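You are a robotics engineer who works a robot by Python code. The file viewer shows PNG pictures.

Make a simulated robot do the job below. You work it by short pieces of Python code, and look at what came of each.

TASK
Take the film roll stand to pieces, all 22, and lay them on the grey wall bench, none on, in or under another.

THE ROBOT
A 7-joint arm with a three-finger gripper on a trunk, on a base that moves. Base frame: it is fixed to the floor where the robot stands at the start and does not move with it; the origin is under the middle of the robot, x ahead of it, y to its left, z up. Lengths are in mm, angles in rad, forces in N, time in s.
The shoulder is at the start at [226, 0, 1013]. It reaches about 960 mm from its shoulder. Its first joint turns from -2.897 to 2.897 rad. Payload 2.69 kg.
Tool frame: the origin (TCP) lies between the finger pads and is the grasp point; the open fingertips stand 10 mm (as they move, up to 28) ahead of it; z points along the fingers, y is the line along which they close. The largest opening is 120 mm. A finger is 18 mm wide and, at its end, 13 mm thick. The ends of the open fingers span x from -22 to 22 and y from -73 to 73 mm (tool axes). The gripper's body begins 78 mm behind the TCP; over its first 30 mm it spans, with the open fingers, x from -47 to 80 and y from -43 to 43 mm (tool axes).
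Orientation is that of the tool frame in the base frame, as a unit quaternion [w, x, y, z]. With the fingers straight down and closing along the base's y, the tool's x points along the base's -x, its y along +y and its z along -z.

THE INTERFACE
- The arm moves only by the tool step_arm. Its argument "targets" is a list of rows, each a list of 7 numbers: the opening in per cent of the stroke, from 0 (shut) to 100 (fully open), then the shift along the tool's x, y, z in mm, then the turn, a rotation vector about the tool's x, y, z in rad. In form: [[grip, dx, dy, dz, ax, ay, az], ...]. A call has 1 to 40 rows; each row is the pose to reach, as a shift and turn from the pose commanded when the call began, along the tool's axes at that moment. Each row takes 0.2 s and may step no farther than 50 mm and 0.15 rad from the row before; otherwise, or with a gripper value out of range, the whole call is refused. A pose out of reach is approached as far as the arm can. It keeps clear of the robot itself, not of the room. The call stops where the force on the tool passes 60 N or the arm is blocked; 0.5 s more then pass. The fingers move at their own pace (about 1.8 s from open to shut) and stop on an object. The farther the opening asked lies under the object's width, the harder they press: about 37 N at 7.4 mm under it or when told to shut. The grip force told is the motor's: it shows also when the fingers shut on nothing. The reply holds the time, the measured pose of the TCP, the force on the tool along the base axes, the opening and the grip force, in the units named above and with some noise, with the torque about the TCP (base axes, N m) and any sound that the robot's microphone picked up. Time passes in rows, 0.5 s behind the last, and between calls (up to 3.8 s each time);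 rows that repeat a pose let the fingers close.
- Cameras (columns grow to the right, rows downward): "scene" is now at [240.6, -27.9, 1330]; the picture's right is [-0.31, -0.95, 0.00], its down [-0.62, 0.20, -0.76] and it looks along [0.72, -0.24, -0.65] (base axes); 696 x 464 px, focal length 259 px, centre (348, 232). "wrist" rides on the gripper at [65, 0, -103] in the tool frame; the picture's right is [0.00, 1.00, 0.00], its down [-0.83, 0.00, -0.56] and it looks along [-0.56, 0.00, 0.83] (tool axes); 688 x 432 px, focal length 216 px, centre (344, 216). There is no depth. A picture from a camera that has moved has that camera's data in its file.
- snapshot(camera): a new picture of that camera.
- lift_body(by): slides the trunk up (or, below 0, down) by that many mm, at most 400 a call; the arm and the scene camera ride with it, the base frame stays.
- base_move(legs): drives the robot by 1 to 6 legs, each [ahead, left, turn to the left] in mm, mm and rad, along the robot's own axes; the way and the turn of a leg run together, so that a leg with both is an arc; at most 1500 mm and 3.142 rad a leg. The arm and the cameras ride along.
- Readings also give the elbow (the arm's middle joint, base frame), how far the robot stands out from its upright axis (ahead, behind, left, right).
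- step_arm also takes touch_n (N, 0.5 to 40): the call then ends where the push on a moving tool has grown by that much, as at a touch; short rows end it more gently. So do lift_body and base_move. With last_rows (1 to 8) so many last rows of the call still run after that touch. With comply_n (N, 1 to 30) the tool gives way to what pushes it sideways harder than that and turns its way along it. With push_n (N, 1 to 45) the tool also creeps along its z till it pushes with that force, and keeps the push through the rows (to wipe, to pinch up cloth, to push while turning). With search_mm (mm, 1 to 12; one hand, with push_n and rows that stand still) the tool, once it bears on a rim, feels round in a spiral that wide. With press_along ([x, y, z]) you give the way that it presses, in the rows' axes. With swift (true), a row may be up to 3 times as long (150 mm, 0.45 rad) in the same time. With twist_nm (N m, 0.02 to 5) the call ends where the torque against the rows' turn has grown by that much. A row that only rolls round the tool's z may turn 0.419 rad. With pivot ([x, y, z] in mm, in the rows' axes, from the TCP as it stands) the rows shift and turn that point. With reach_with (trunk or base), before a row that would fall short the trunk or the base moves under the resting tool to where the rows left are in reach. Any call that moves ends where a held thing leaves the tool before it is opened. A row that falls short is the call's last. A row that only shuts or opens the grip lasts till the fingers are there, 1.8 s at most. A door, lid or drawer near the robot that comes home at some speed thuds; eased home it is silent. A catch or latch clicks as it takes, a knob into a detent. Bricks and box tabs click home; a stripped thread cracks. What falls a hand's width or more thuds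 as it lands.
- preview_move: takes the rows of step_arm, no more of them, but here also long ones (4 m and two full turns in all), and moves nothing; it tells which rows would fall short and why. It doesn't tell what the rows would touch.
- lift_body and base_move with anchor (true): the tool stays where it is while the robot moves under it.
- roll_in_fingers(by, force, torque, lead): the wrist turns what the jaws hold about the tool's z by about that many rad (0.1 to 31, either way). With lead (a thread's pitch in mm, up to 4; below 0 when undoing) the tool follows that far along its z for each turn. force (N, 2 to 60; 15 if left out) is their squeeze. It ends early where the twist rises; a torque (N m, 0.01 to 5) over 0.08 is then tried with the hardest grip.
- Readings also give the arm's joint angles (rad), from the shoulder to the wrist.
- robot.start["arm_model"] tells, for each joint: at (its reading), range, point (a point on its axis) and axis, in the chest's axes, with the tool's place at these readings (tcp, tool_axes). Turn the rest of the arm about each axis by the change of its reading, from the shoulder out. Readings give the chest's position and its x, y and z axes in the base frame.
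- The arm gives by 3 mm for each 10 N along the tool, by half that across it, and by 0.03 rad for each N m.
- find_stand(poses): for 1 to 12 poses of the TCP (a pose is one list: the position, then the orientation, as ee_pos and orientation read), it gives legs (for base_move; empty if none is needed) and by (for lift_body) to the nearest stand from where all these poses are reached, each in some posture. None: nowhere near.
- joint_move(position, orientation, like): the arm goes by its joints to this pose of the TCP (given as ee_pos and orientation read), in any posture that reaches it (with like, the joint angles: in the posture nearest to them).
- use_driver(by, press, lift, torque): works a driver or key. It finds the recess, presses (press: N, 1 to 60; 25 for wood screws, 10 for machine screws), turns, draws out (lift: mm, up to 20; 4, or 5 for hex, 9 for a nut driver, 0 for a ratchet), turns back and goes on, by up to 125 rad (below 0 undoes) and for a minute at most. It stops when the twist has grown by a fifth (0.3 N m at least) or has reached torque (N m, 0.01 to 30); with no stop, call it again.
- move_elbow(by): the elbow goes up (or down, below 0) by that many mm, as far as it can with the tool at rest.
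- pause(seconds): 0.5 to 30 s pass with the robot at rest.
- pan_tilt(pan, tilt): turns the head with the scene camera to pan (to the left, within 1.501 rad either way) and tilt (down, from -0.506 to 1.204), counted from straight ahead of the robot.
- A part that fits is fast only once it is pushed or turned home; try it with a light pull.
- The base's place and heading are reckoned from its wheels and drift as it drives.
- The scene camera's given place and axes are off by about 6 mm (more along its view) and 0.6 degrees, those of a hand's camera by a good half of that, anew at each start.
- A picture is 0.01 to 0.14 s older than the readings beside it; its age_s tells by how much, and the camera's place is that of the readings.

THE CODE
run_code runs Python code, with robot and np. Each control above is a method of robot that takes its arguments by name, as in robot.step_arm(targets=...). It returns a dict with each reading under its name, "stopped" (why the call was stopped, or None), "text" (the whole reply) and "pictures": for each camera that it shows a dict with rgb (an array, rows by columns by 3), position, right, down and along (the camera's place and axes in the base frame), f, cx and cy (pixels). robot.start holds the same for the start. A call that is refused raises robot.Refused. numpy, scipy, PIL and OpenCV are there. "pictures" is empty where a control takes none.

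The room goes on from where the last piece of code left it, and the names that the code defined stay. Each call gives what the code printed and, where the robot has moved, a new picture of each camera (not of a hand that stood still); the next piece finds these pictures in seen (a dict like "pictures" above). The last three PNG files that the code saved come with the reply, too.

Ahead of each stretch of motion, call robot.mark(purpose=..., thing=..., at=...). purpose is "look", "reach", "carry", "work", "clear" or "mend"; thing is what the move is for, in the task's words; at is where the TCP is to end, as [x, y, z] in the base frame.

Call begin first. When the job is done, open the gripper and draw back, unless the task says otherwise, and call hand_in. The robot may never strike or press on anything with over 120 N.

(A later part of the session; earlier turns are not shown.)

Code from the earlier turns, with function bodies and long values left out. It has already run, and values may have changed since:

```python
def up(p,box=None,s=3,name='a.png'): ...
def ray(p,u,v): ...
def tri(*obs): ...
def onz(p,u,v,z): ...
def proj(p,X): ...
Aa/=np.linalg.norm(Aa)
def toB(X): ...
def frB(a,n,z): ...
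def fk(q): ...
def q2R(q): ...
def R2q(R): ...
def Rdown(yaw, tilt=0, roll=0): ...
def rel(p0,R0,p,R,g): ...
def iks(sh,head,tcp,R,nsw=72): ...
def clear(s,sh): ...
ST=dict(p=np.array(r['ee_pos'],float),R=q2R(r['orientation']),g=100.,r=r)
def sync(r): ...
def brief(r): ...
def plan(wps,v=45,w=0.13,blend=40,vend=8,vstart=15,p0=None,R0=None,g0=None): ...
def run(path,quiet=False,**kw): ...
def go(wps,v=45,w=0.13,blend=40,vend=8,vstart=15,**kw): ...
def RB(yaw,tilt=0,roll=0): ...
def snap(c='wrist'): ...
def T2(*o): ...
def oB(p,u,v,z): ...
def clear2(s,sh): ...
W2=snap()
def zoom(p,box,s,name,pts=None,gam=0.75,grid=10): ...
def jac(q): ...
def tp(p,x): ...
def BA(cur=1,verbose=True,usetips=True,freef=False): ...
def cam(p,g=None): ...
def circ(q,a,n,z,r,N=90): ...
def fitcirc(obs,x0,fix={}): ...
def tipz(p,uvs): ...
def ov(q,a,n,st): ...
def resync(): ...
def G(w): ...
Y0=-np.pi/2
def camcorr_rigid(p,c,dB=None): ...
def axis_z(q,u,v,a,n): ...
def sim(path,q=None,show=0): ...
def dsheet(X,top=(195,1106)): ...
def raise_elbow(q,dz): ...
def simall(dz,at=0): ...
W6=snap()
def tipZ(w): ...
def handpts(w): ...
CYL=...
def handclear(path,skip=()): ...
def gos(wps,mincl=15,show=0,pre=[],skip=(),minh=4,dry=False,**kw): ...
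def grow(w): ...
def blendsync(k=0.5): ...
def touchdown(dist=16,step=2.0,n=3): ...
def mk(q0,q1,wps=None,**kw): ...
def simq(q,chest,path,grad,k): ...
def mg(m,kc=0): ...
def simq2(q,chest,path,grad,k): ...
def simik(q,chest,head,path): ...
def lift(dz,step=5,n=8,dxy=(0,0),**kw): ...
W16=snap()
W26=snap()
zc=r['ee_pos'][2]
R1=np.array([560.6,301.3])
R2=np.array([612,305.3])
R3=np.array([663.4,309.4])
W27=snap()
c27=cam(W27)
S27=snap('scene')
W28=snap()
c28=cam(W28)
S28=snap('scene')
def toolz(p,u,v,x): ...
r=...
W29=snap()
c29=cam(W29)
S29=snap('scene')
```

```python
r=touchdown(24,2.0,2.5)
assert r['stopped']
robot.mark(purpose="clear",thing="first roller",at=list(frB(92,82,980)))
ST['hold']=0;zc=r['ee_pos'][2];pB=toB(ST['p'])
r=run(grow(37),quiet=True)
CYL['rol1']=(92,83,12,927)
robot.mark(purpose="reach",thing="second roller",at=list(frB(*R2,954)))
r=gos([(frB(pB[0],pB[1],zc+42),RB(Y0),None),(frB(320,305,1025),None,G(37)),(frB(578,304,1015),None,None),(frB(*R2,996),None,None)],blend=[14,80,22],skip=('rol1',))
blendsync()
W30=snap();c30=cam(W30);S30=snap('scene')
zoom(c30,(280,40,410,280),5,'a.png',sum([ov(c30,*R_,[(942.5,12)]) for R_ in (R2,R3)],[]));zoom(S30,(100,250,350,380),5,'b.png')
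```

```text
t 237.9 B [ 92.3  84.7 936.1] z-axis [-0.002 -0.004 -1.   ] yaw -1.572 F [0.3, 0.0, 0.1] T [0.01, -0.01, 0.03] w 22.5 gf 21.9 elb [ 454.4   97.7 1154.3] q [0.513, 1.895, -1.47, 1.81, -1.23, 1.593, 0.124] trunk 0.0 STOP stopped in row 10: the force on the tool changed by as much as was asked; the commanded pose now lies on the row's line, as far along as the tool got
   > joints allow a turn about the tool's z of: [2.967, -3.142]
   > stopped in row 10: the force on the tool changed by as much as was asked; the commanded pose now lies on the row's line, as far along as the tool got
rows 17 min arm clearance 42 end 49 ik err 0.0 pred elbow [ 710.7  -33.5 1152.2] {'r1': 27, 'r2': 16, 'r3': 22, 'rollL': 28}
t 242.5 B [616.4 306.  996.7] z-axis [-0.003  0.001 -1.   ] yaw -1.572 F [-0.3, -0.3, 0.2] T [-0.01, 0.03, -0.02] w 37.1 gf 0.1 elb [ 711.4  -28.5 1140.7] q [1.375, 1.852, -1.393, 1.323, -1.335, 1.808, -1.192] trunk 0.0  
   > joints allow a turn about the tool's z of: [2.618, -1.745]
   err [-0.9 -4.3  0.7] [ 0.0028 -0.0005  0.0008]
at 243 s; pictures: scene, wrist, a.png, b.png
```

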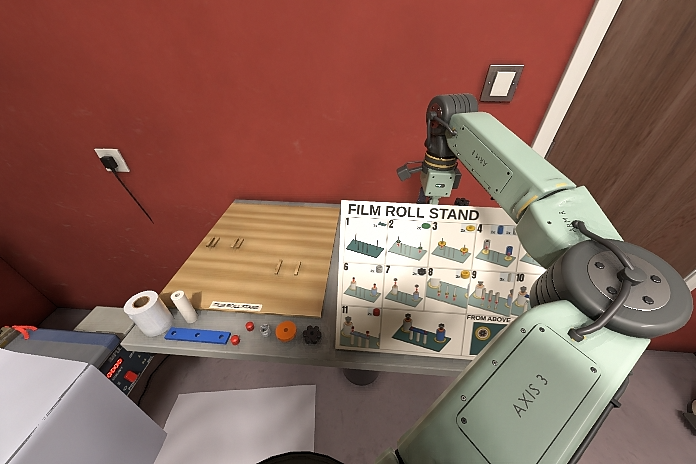

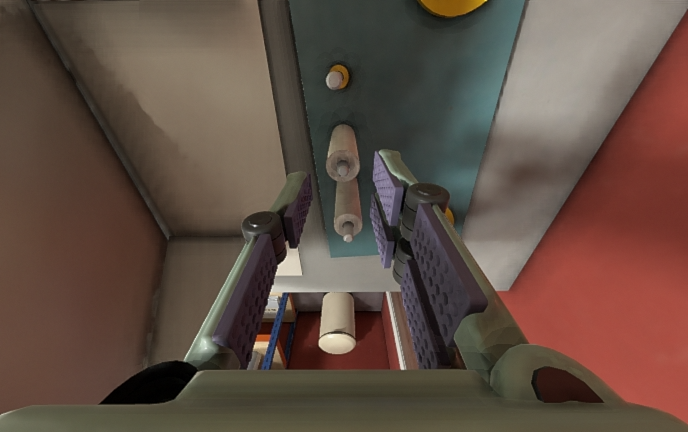

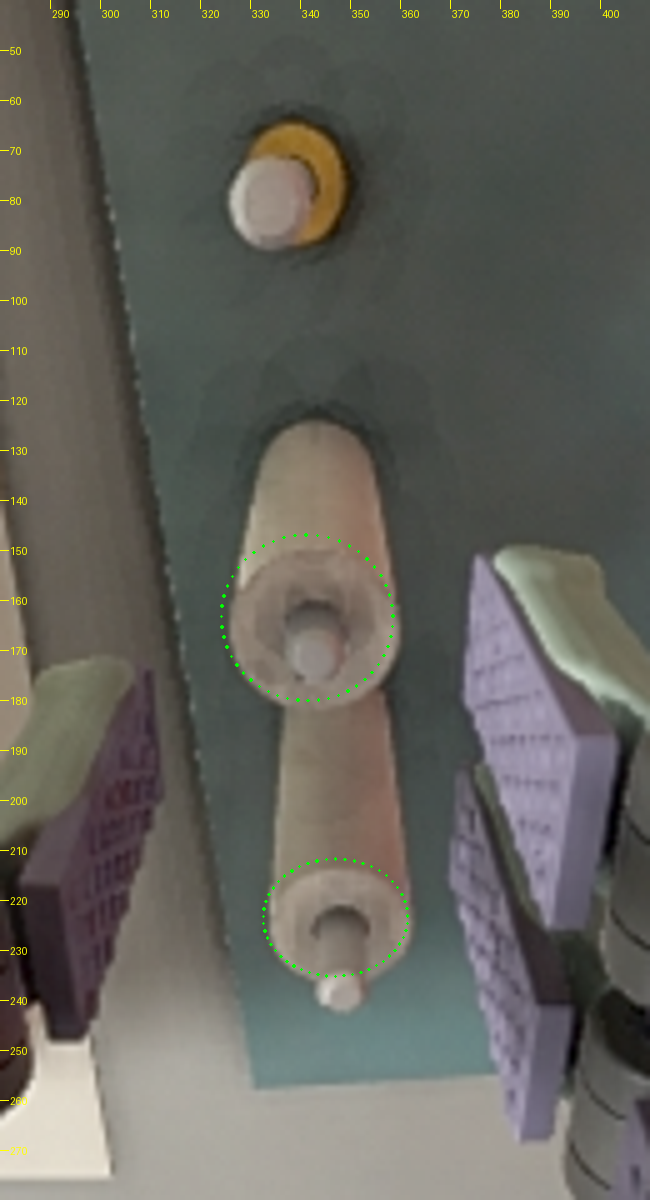

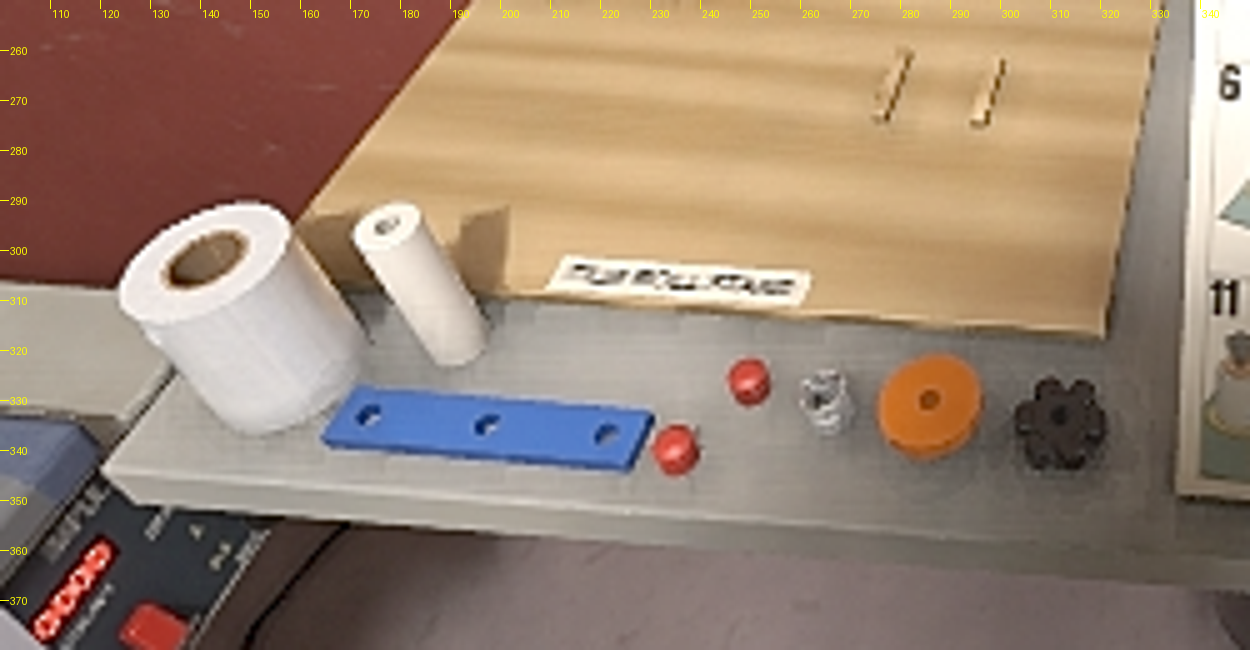

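```python
def roller(Rp,key,name,pl,ztop):
    r=robot.move_elbow(by=60);ST['r']=r;brief(r);blendsync(0.3)
    r=gos([(frB(*Rp,954.5),RB(Y0),G(37))],skip=(key,),vend=12,vstart=22)
    r=run(grow(17));ST['hold']=24
    assert 20<r['gripper_width']<26
    robot.mark(purpose="carry",thing=name,at=list(frB(*pl,937)))
    r=lift(ztop-858.5+3,step=5,n=9)
    assert not r['stopped'] and r['gripper_width']>20
    blendsync();CYL[key]=(*Rp,4,ztop)
    r=gos([(frB(*Rp,1086),RB(Y0),None),(frB(300,300,1080),None,None),(frB(pl[0]+4,pl[1]+6,1005),None,None),(frB(*pl,948),None,None)],blend=[8,80,30])
    blendsync();W=snap();c=cam(W);S=snap('scene')
    zoom(c,(240,30,440,260),5,'a.png',ov(c,*pl,[(840,12)]));zoom(S,(100,250,300,370),6,'b.png')
    return r
r=roller(R2,'r2','second roller',(138,82),953)
```

```text
t 243.3 B [612.8 305.3 997. ] z-axis [-0.003 -0.002 -1.   ] yaw -1.572 F [0.1, 0.5, 0.2] T [-0.02, 0.01, -0.04] w 37.1 gf 0.0 elb [ 697.1  -43.  1186.4] q [1.389, 2.0, -1.588, 1.33, -1.15, 1.66, -1.237] trunk 0.0  
rows 3 min arm clearance 27 end 27 ik err 0.0 pred elbow [ 713.3  -40.5 1158. ] {'r3': 19}
t 244.3 B [612.9 305.1 955.1] z-axis [-0.003 -0.002 -1.   ] yaw -1.572 F [0.4, 0.5, -0.9] T [0.04, 0.01, 0.0] w 37.1 gf 0.0 elb [ 710.8  -39.8 1159.2] q [1.405, 1.918, -1.576, 1.396, -1.23, 1.628, -1.194] trunk 0.0  
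   > joints allow a turn about the tool's z of: [1.222, -1.745]
   err [-0.5 -0.7  0.6] [ 0.0022 -0.0033  0.0008]
t 245.4 B [611.9 304.3 955.8] z-axis [-0.003 -0.002 -1.   ] yaw -1.572 F [0.5, -0.6, -0.2] T [-0.04, -0.03, 0.04] w 22.1 gf 21.7 elb [ 710.8  -39.8 1159.2] q [1.405, 1.918, -1.576, 1.396, -1.23, 1.627, -1.194] trunk 0.0  
   > mean force: [0.18, -0.07, 0.09]
   > joints allow a turn about the tool's z of: [1.222, -1.745]
   err [-0.9  0.5  1.3] [ 0.0022 -0.0033  0.0008]
t 249.8 B [ 610.4  303.8 1053. ] z-axis [-0.002 -0.001 -1.   ] yaw -1.572 F [-0.3, -0.3, -0.4] T [0.0, 0.03, 0.01] w 22.1 gf 21.2 elb [ 690.5  -36.4 1196.9] q [1.356, 2.014, -1.473, 1.236, -1.176, 1.799, -1.246] trunk 0.0  
   > joints allow a turn about the tool's z of: [0.175, -1.745]
   err [-0.8  2.1  1. ] [ 0.0011 -0.0017  0.0008]
rows 18 min arm clearance 36 end 36 ik err 0.0 pred elbow [ 498.1   92.3 1150.8] {'rol1': 14}
t 253.8 B [137.6  82.2 949.7] z-axis [-0.001  0.002 -1.   ] yaw -1.572 F [0.2, -0.5, -0.3] T [0.01, 0.0, -0.02] w 22.1 gf 21.2 elb [ 498.4   89.7 1156.9] q [0.649, 1.899, -1.398, 1.916, -1.203, 1.613, 0.112] trunk 0.0  
   > joints allow a turn about the tool's z of: [2.967, -3.142]
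   err [0.3 0.3 1.7] [0.0017 0.0011 0.0008]
at 254 s; pictures: scene, wrist, a.png, b.png
```

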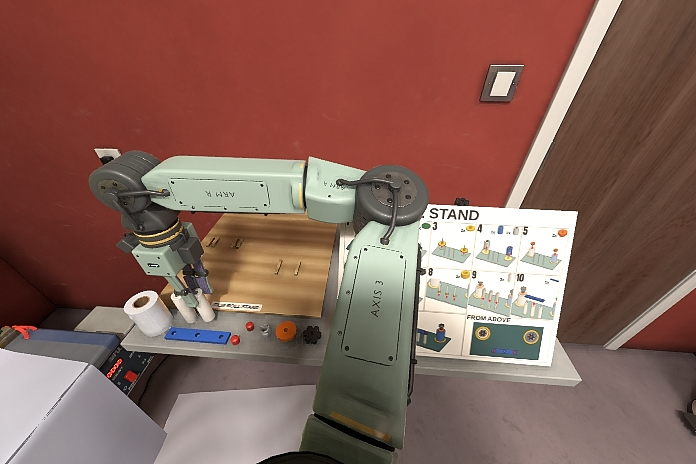

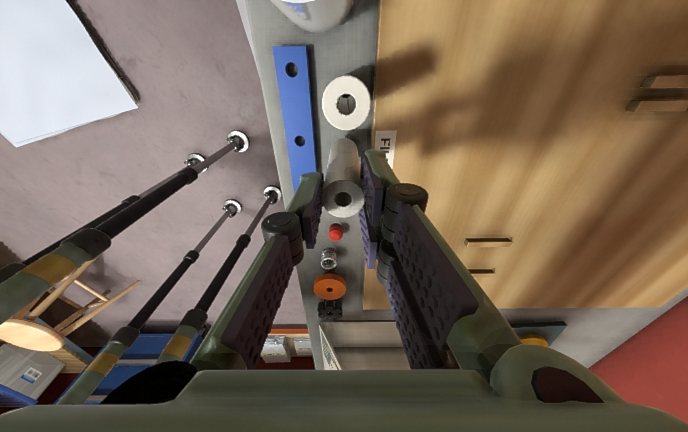

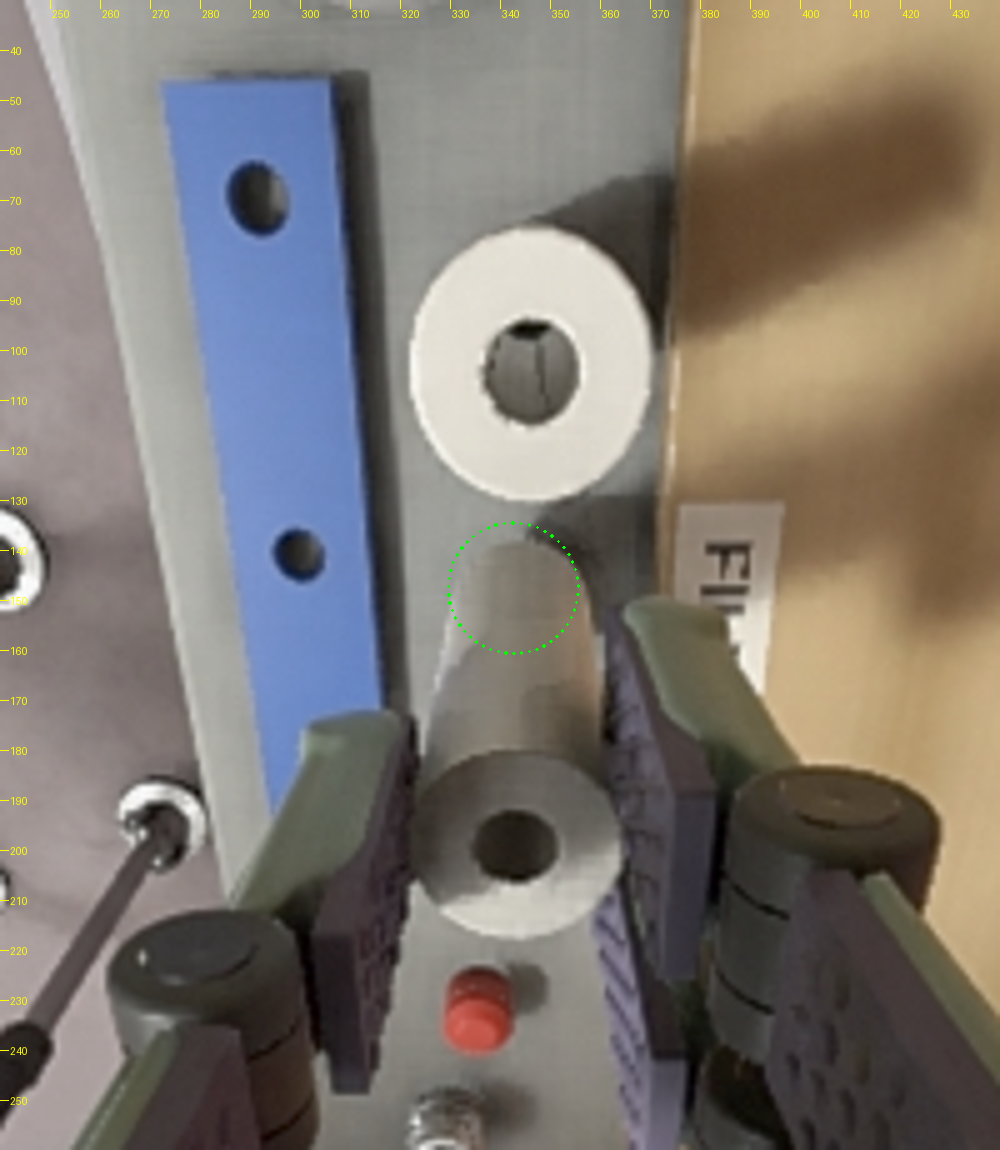

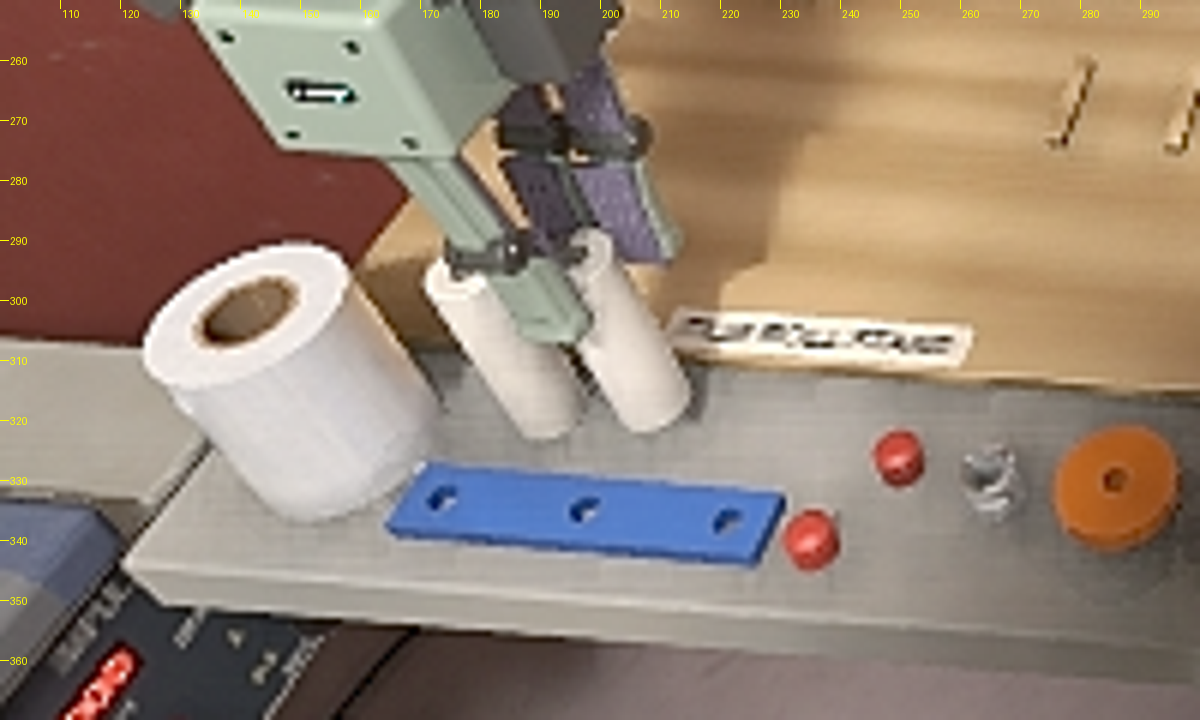

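```python
r=touchdown(20,2.0,2.5)
assert r['stopped']
robot.mark(purpose="clear",thing="second roller",at=list(frB(138,82,980)))
ST['hold']=0;zc=r['ee_pos'][2];pB=toB(ST['p'])
r=run(grow(37),quiet=True)
CYL['rol2']=(138,82,12,925)
robot.mark(purpose="reach",thing="third roller",at=list(frB(*R3,954)))
r=gos([(frB(pB[0],pB[1],zc+42),RB(Y0),None),(frB(320,305,1025),None,G(37)),(frB(628,308,1017),None,None),(frB(*R3,1000),None,None)],blend=[14,80,22],skip=('rol2',))
blendsync()
W31=snap();c31=cam(W31);S31=snap('scene')
zoom(c31,(280,0,470,260),5,'a.png',ov(c31,*R3,[(942.5,12)]));zoom(S31,(100,250,350,380),5,'b.png')
```

```text
t 255.9 B [137.4  84.1 936.2] z-axis [-0.001  0.002 -1.   ] yaw -1.572 F [-0.8, -0.3, -0.8] T [0.0, 0.02, -0.03] w 22.1 gf 21.5 elb [ 498.7   92.8 1150.2] q [0.649, 1.883, -1.422, 1.929, -1.225, 1.592, 0.117] trunk 1.0 STOP stopped in row 8: the force on the tool changed by as much as was asked; the commanded pose now lies on the row's line, as far along as the tool got
   > joints allow a turn about the tool's z of: [2.967, -3.142]
   > stopped in row 8: the force on the tool changed by as much as was asked; the commanded pose now lies on the row's line, as far along as the tool got
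rows 18 min arm clearance 45 end 52 ik err 0.0 pred elbow [ 713.1  -39.3 1153.2] {'r3': 13, 'rol1': 17}
t 260.7 B [664.4 307.8 999.3] z-axis [ 0.002  0.001 -1.   ] yaw -1.574 F [0.3, 0.3, 0.0] T [0.0, 0.0, 0.01] w 36.4 gf 0.1 elb [ 716.6  -36.2 1137.7] q [1.401, 1.836, -1.386, 1.229, -1.377, 1.827, -1.316] trunk 1.0  
   > joints allow a turn about the tool's z of: [3.316, -1.571]
   err [-1.8 -0.3 -0.7] [-0.0011  0.0017  0.0036]
at 261 s; pictures: scene, wrist, a.png, b.png
```

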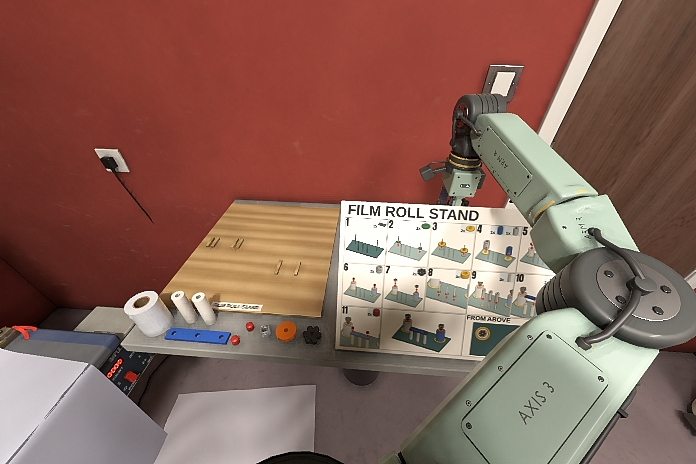

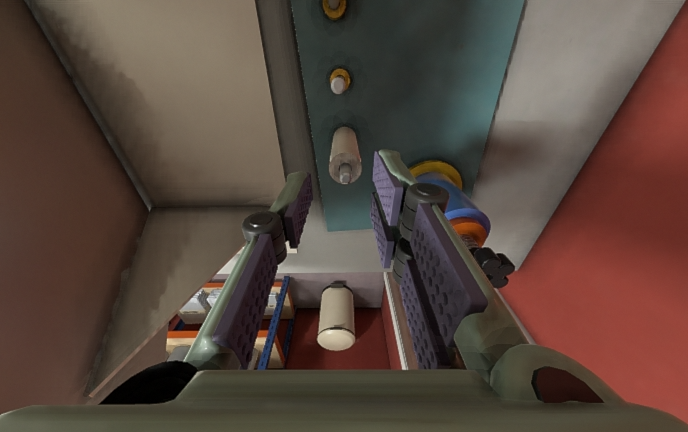

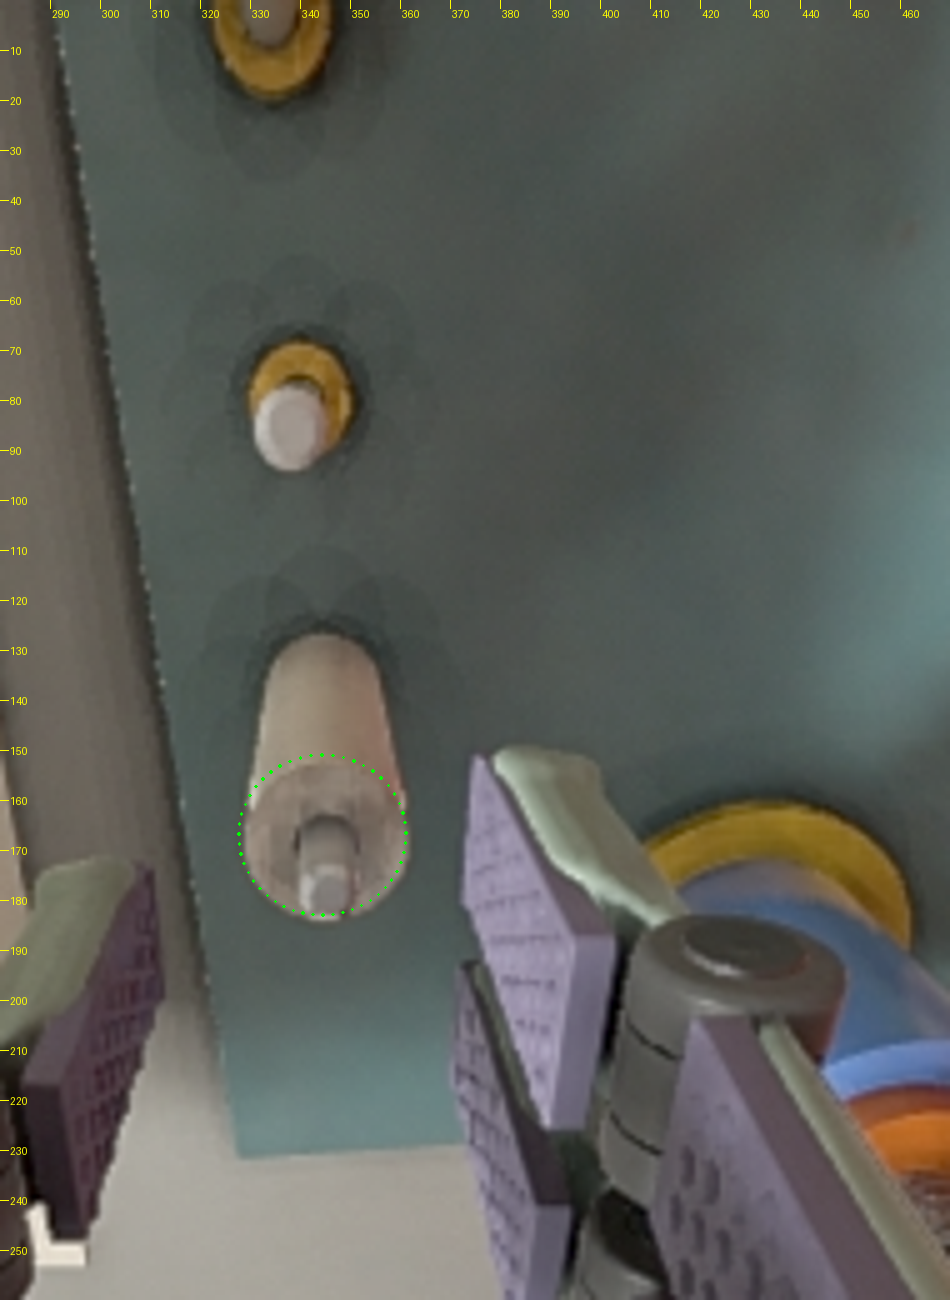

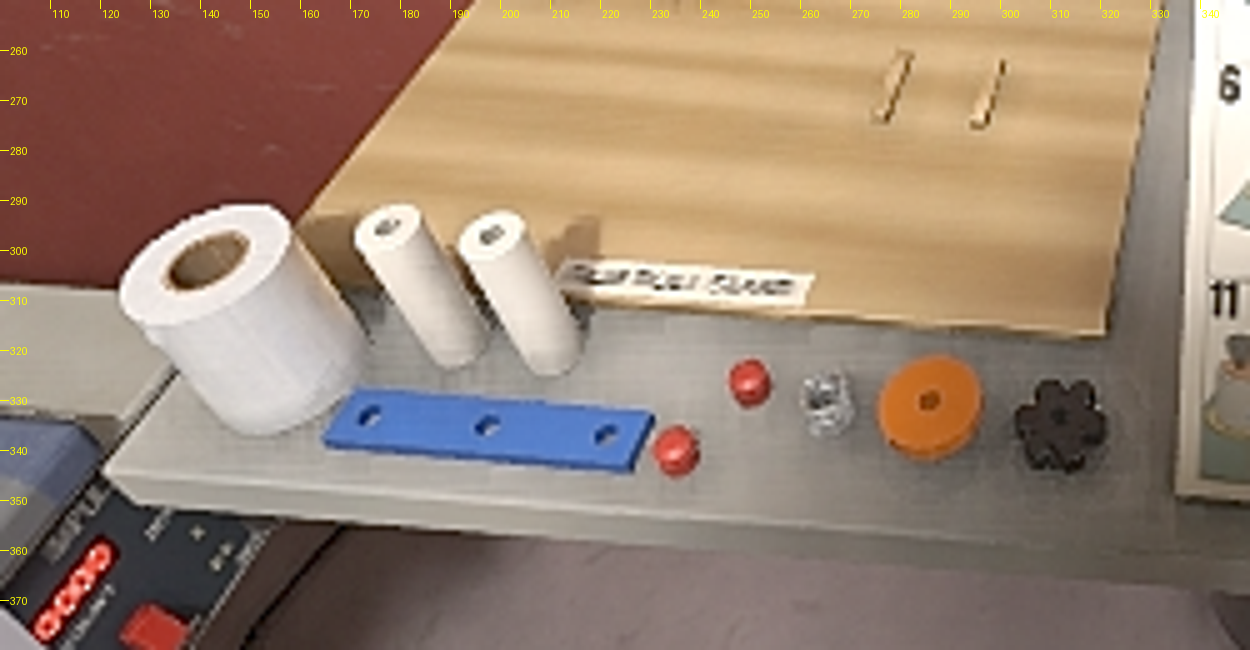

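```python
R3=np.array([663.8,309.7])
r=roller(R3,'r3','third roller',(185,82),961)
```

```text
t 261.6 B [664.1 307.6 999.5] z-axis [ 0.001 -0.002 -1.   ] yaw -1.574 F [-0.2, 0.7, -0.6] T [-0.01, 0.01, 0.02] w 36.4 gf 0.0 elb [ 704.6  -44.8 1180.4] q [1.414, 1.986, -1.595, 1.23, -1.171, 1.682, -1.358] trunk 1.0  
rows 3 min arm clearance 25 end 25 ik err 0.0 pred elbow [ 719.5  -45.7 1152.7] {}
t 262.6 B [663.8 310.5 953.5] z-axis [ 0.001 -0.002 -1.   ] yaw -1.574 F [0.2, 0.7, -0.3] T [-0.01, 0.0, -0.02] w 36.4 gf 0.1 elb [ 717.4  -46.9 1161.2] q [1.426, 1.929, -1.628, 1.29, -1.213, 1.614, -1.332] trunk 1.0  
   > joints allow a turn about the tool's z of: [1.047, -1.571]
   err [ 0.7 -0.2 -1. ] [-0.0017 -0.0011  0.0036]
t 263.6 B [664.1 310.9 954.1] z-axis [ 0.001 -0.002 -1.   ] yaw -1.574 F [-0.2, 0.4, -0.3] T [-0.02, -0.01, 0.0] w 22.3 gf 21.3 elb [ 717.4  -46.9 1161.2] q [1.426, 1.93, -1.628, 1.288, -1.213, 1.616, -1.332] trunk 1.0  
   > mean force: [-0.3, 0.2, 0.14]
   > joints allow a turn about the tool's z of: [1.047, -1.571]
   err [ 1.  -0.7 -0.4] [-0.0017 -0.0011  0.0036]
t 268.4 B [ 662.8  311.2 1060.8] z-axis [ 0.001 -0.002 -1.   ] yaw -1.574 F [-0.4, -0.2, -0.1] T [0.02, 0.03, 0.05] w 22.3 gf 21.2 elb [ 689.9  -33.9 1190.3] q [1.353, 2.019, -1.511, 1.084, -1.194, 1.824, -1.4] trunk 1.0  
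   > joints allow a turn about the tool's z of: [0.175, -1.571]
   err [1.7 0.4 0.8] [-0.0017 -0.0011  0.0036]
rows 18 min arm clearance 46 end 46 ik err 0.0 pred elbow [ 545.3   80.4 1151.4] {'rol2': 15}
t 272.5 B [188.9  80.9 946.3] z-axis [ 0.001 -0.002 -1.   ] yaw -1.574 F [0.1, 0.3, -0.6] T [0.02, 0.0, 0.0] w 22.3 gf 21.3 elb [ 549.3   77.2 1159.9] q [0.803, 1.899, -1.365, 2.035, -1.187, 1.6, 0.079] trunk 1.0  
   > joints allow a turn about the tool's z of: [2.967, -3.142]
   err [-2.4 -3.2 -1.7] [-0.0017 -0.0011  0.0036]
at 273 s; pictures: scene, wrist, a.png, b.png
```

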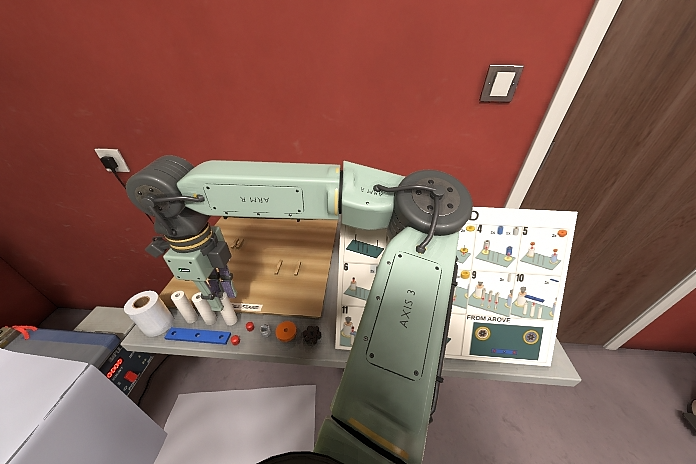

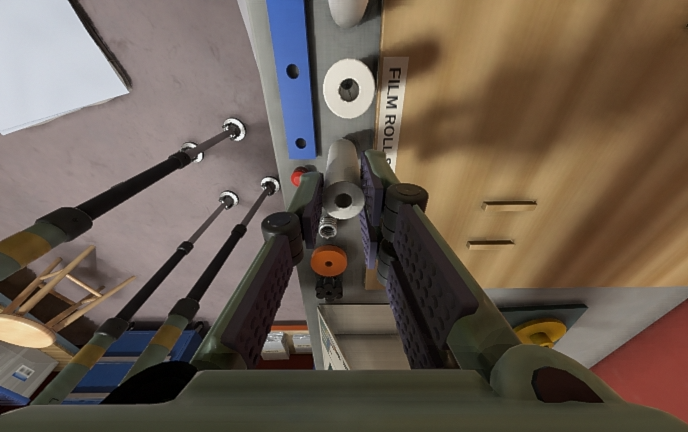

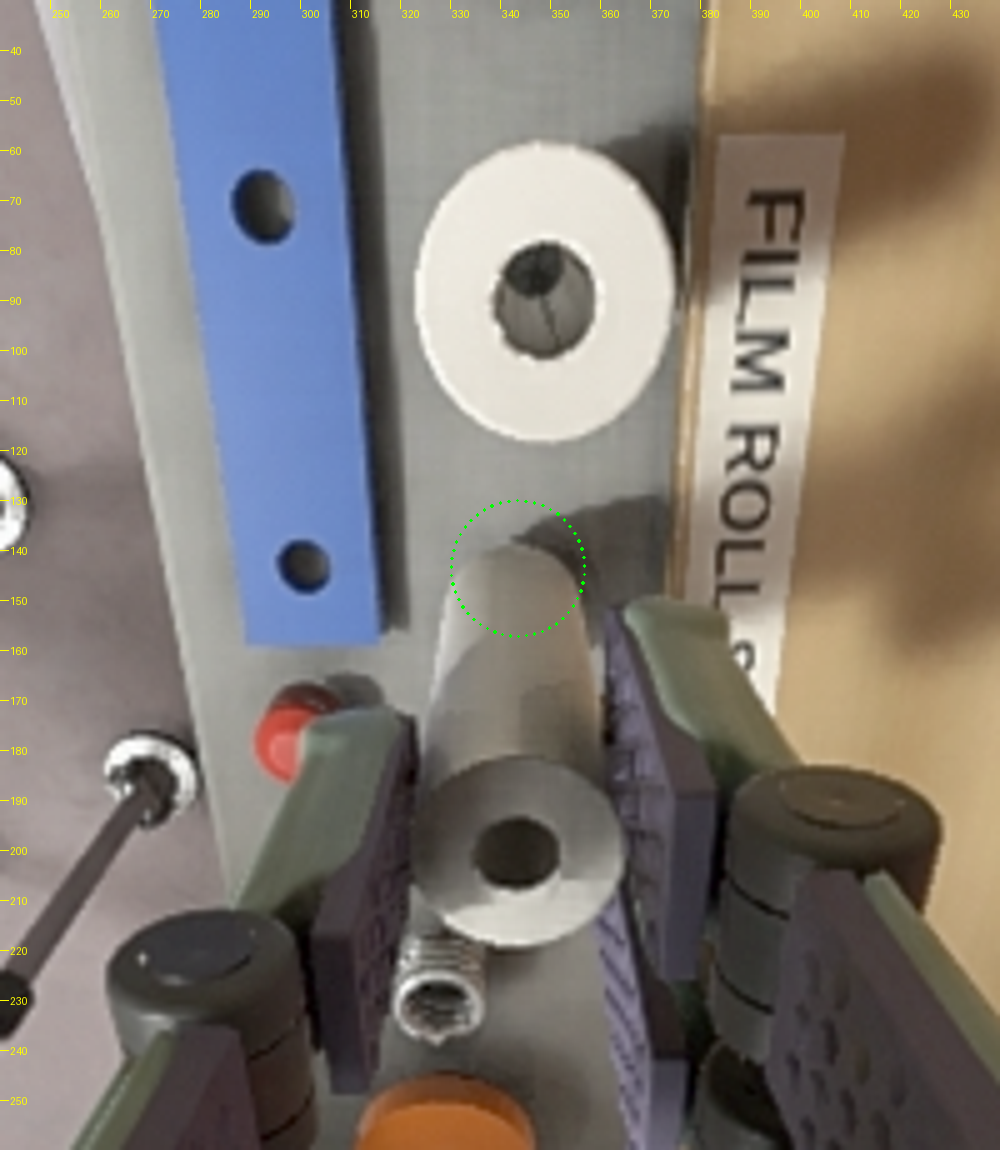

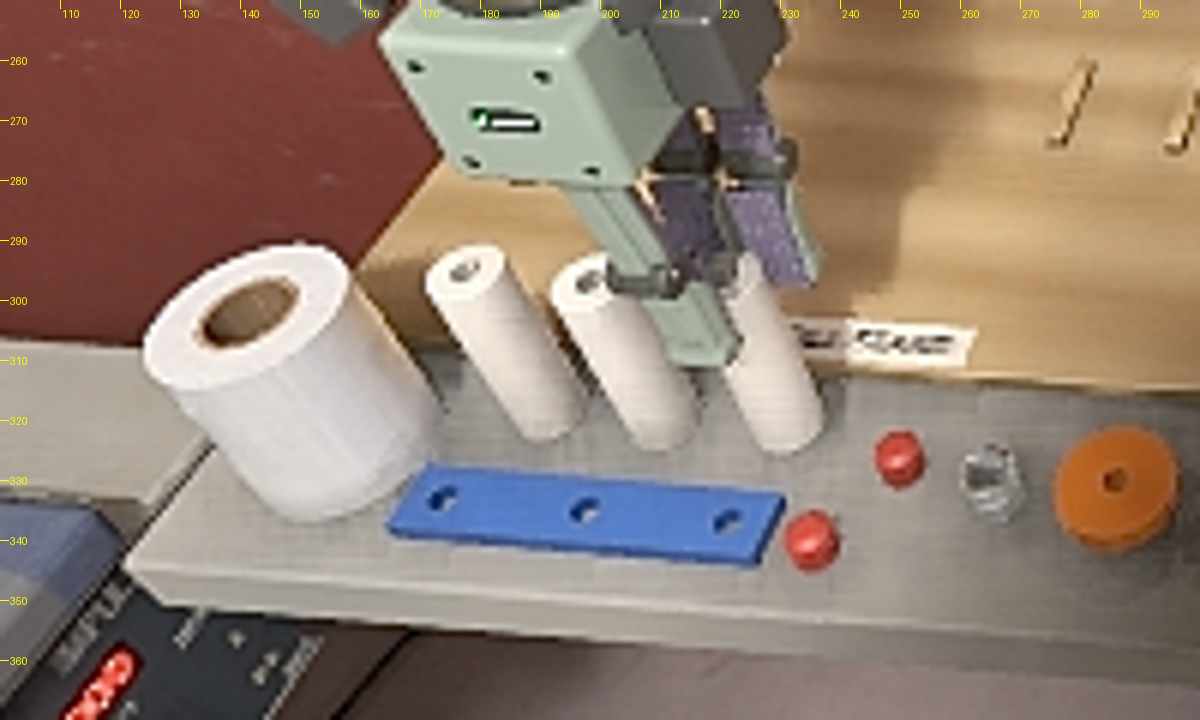

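```python
r=touchdown(20,2.0,2.5)
assert r['stopped']
robot.mark(purpose="clear",thing="third roller",at=list(frB(189,82,990)))
ST['hold']=0;zc=r['ee_pos'][2];pB=toB(ST['p'])
r=run(grow(37),quiet=True)
CYL['rol3']=(189,82,12,925)
hB=np.arctan2(Aa[1],Aa[0])
def evalstand(sa,sn,hd,tgs,yaw):
    head=hB+np.radians(hd);sh=frB(sa,sn,1035);ch=sh-100*np.array([np.cos(head),np.sin(head),0])
    home=frB(700,400,1030)
    ss=[s for s in iks(sh,head,home,RB(yaw),72) if s['sw']>0 and s['q'][5]>0]
    if not ss: return None
    q=min(ss,key=lambda s:abs(s['q'][1]-1.9)+abs(s['q'][2]+1.4))['q'];out=[]
    for k,t in tgs.items():
        pp=plan([(frB(t[0],t[1],max(t[2],1020)),None,None),(frB(*t),None,None)],p0=home,R0=RB(yaw),g0=30)
        o=simik(q,ch,head,pp);out.append('%s %s'%(k,int(min(s['cl'] for s in o)) if max(s['err'] for s in o)<2 else '--')+'(%.1f)'%o[-1]['q'][3])
    return out
tgs=dict(spL=(480,391,878),spR=(728,410,878),spRh=(728,410,1080),w1=(561,301,878),w3=(664,310,878),B1=(430,505,870),B2=(830,520,870),R1=(838,320,870),R2=(835,420,870))
for sa,sn,hd in [(950,-20,125),(1000,30,135),(1000,100,145),(1050,60,140),(1050,130,150),(1050,200,160),(1100,120,150),(1100,200,160),(1000,170,155)]:
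    print(sa,sn,hd,evalstand(sa,sn,hd,tgs,np.pi/2))
```

```text
t 274.7 B [187.2  79.7 934.2] z-axis [ 0.001 -0.002 -1.   ] yaw -1.574 F [-0.1, 0.8, 0.4] T [0.01, -0.04, 0.04] w 22.3 gf 21.1 elb [ 549.6   78.7 1154.3] q [0.796, 1.888, -1.388, 2.047, -1.208, 1.583, 0.089] trunk 1.0 STOP stopped in row 8: the force on the tool changed by as much as was asked; the commanded pose now lies on the row's line, as far along as the tool got
   > joints allow a turn about the tool's z of: [2.967, -3.142]
   > stopped in row 8: the force on the tool changed by as much as was asked; the commanded pose now lies on the row's line, as far along as the tool got
950 -20 125 ['spL -3(1.2)', 'spR 120(1.8)', 'spRh 118(1.6)', 'w1 --(1.8)', 'w3 --(2.0)', 'B1 --(0.0)', 'B2 119(1.6)', 'R1 72(2.3)', 'R2 121(2.0)']
1000 30 135 None
1000 100 145 ['spL 58(1.4)', 'spR 68(2.1)', 'spRh 88(1.8)', 'w1 56(1.9)', 'w3 64(2.2)', 'B1 -1(0.7)', 'B2 --(2.0)', 'R1 75(2.5)', 'R2 87(2.3)']
1050 60 140 ['spL 42(1.0)', 'spR 101(1.9)', 'spRh 112(1.6)', 'w1 56(1.6)', 'w3 65(1.9)', 'B1 --(0.4)', 'B2 --(1.8)', 'R1 75(2.3)', 'R2 109(2.1)']
1050 130 150 ['spL 55(1.2)', 'spR 31(2.1)', 'spRh 56(1.8)', 'w1 55(1.7)', 'w3 41(2.1)', 'B1 --(0.0)', 'B2 47(2.0)', 'R1 49(2.5)', 'R2 52(2.3)']
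1050 200 160 ['spL -10(1.3)', 'spR -37(2.2)', 'spRh -11(1.9)', 'w1 -10(1.8)', 'w3 -17(2.1)', 'B1 -11(0.8)', 'B2 -17(2.2)', 'R1 --(2.6)', 'R2 -18(2.4)']
1100 120 150 ['spL 69(0.9)', 'spR 41(1.9)', 'spRh 69(1.6)', 'w1 56(1.5)', 'w3 61(1.9)', 'B1 --(0.0)', 'B2 46(1.9)', 'R1 47(2.4)', 'R2 50(2.1)']
1100 200 160 ['spL -1(1.1)', 'spR -34(2.0)', 'spRh -5(1.8)', 'w1 0(1.6)', 'w3 -3(2.0)', 'B1 --(0.0)', 'B2 -30(2.1)', 'R1 -37(2.5)', 'R2 -32(2.3)']
1000 170 155 ['spL 16(1.5)', 'spR -1(2.3)', 'spRh 19(2.0)', 'w1 17(1.9)', 'w3 0(2.3)', 'B1 15(1.0)', 'B2 16(2.2)', 'R1 --(2.6)', 'R2 18(2.5)']
at 275 s; pictures: scene, wrist
```

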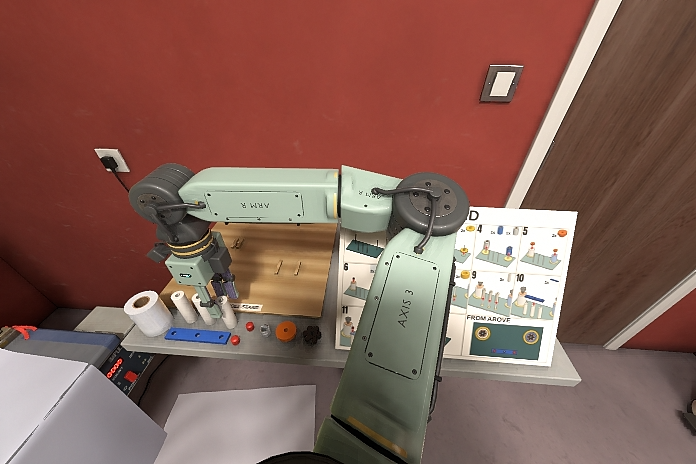

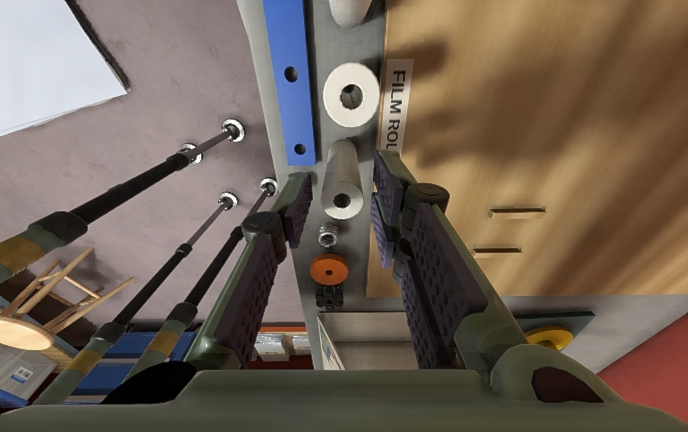

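```python
ctr=np.array([*ST['r']['robot x, y, heading'][:2],0])
print('centre',ctr,toB(ctr))
c6=cam(W6);c16=cam(W16);c26=cam(W26)
for u,v in ((221,82),(172,113),(263,156),(217,172)): print('foot',(onz(c6,u,v,10)-ctr).round())
up(W6,(0,40,300,432),4,'a.png');up(W16,(0,130,300,432),4,'b.png');up(W2,(0,60,200,300),5,'c.png')
for sa,sn,hd in [(980,100,145),(1000,110,145),(970,125,150),(1000,130,150),(1020,110,145),(950,110,145),(960,80,140)]:
    print(sa,sn,hd,evalstand(sa,sn,hd,dict(tgs,B15=(470,500,870),B16=(520,510,870)),-np.pi/2))
```

```text
centre [85.9  7.5  0. ] [ 527.  -456.4    0. ]
foot [112. 156.  10.]
foot [-146.  143.   10.]
foot [ 100. -146.   10.]
foot [-146. -131.   10.]
980 100 145 ['spL 49(1.5)', 'spR 81(2.1)', 'spRh 92(1.9)', 'w1 56(1.9)', 'w3 65(2.2)', 'B1 10(0.8)', 'B2 92(2.0)', 'R1 75(2.6)', 'R2 92(2.3)', 'B15 37(1.1)', 'B16 61(1.3)']
1000 110 145 ['spL 61(1.4)', 'spR 65(2.1)', 'spRh 83(1.8)', 'w1 56(1.9)', 'w3 59(2.2)', 'B1 13(0.7)', 'B2 81(2.0)', 'R1 75(2.6)', 'R2 82(2.3)', 'B15 48(1.0)', 'B16 74(1.2)']
970 125 150 ['spL 52(1.6)', 'spR 59(2.2)', 'spRh 74(1.9)', 'w1 55(2.0)', 'w3 46(2.3)', 'B1 29(1.0)', 'B2 72(2.1)', 'R1 --(2.6)', 'R2 74(2.4)', 'B15 47(1.2)', 'B16 50(1.4)']
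1000 130 150 ['spL 58(1.4)', 'spR 45(2.2)', 'spRh 62(1.9)', 'w1 56(1.9)', 'w3 40(2.2)', 'B1 36(0.8)', 'B2 60(2.1)', 'R1 --(2.6)', 'R2 61(2.4)', 'B15 56(1.1)', 'B16 55(1.3)']
1020 110 145 ['spL 69(1.3)', 'spR 61(2.1)', 'spRh 80(1.8)', 'w1 56(1.8)', 'w3 60(2.1)', 'B1 --(0.0)', 'B2 77(2.0)', 'R1 75(2.5)', 'R2 78(2.3)', 'B15 49(0.9)', 'B16 76(1.1)']
950 110 145 ['spL 35(1.6)', 'spR 61(2.2)', 'spRh 61(1.9)', 'w1 50(2.0)', 'w3 61(2.3)', 'B1 14(1.1)', 'B2 61(2.1)', 'R1 --(2.6)', 'R2 61(2.4)', 'B15 30(1.3)', 'B16 45(1.4)']
960 80 140 ['spL 33(1.5)', 'spR 81(2.1)', 'spRh 81(1.8)', 'w1 56(1.9)', 'w3 65(2.2)', 'B1 -6(0.9)', 'B2 81(1.9)', 'R1 75(2.5)', 'R2 81(2.3)', 'B15 19(1.1)', 'B16 43(1.3)']
at 275 s; pictures: a.png, b.png, c.png
```

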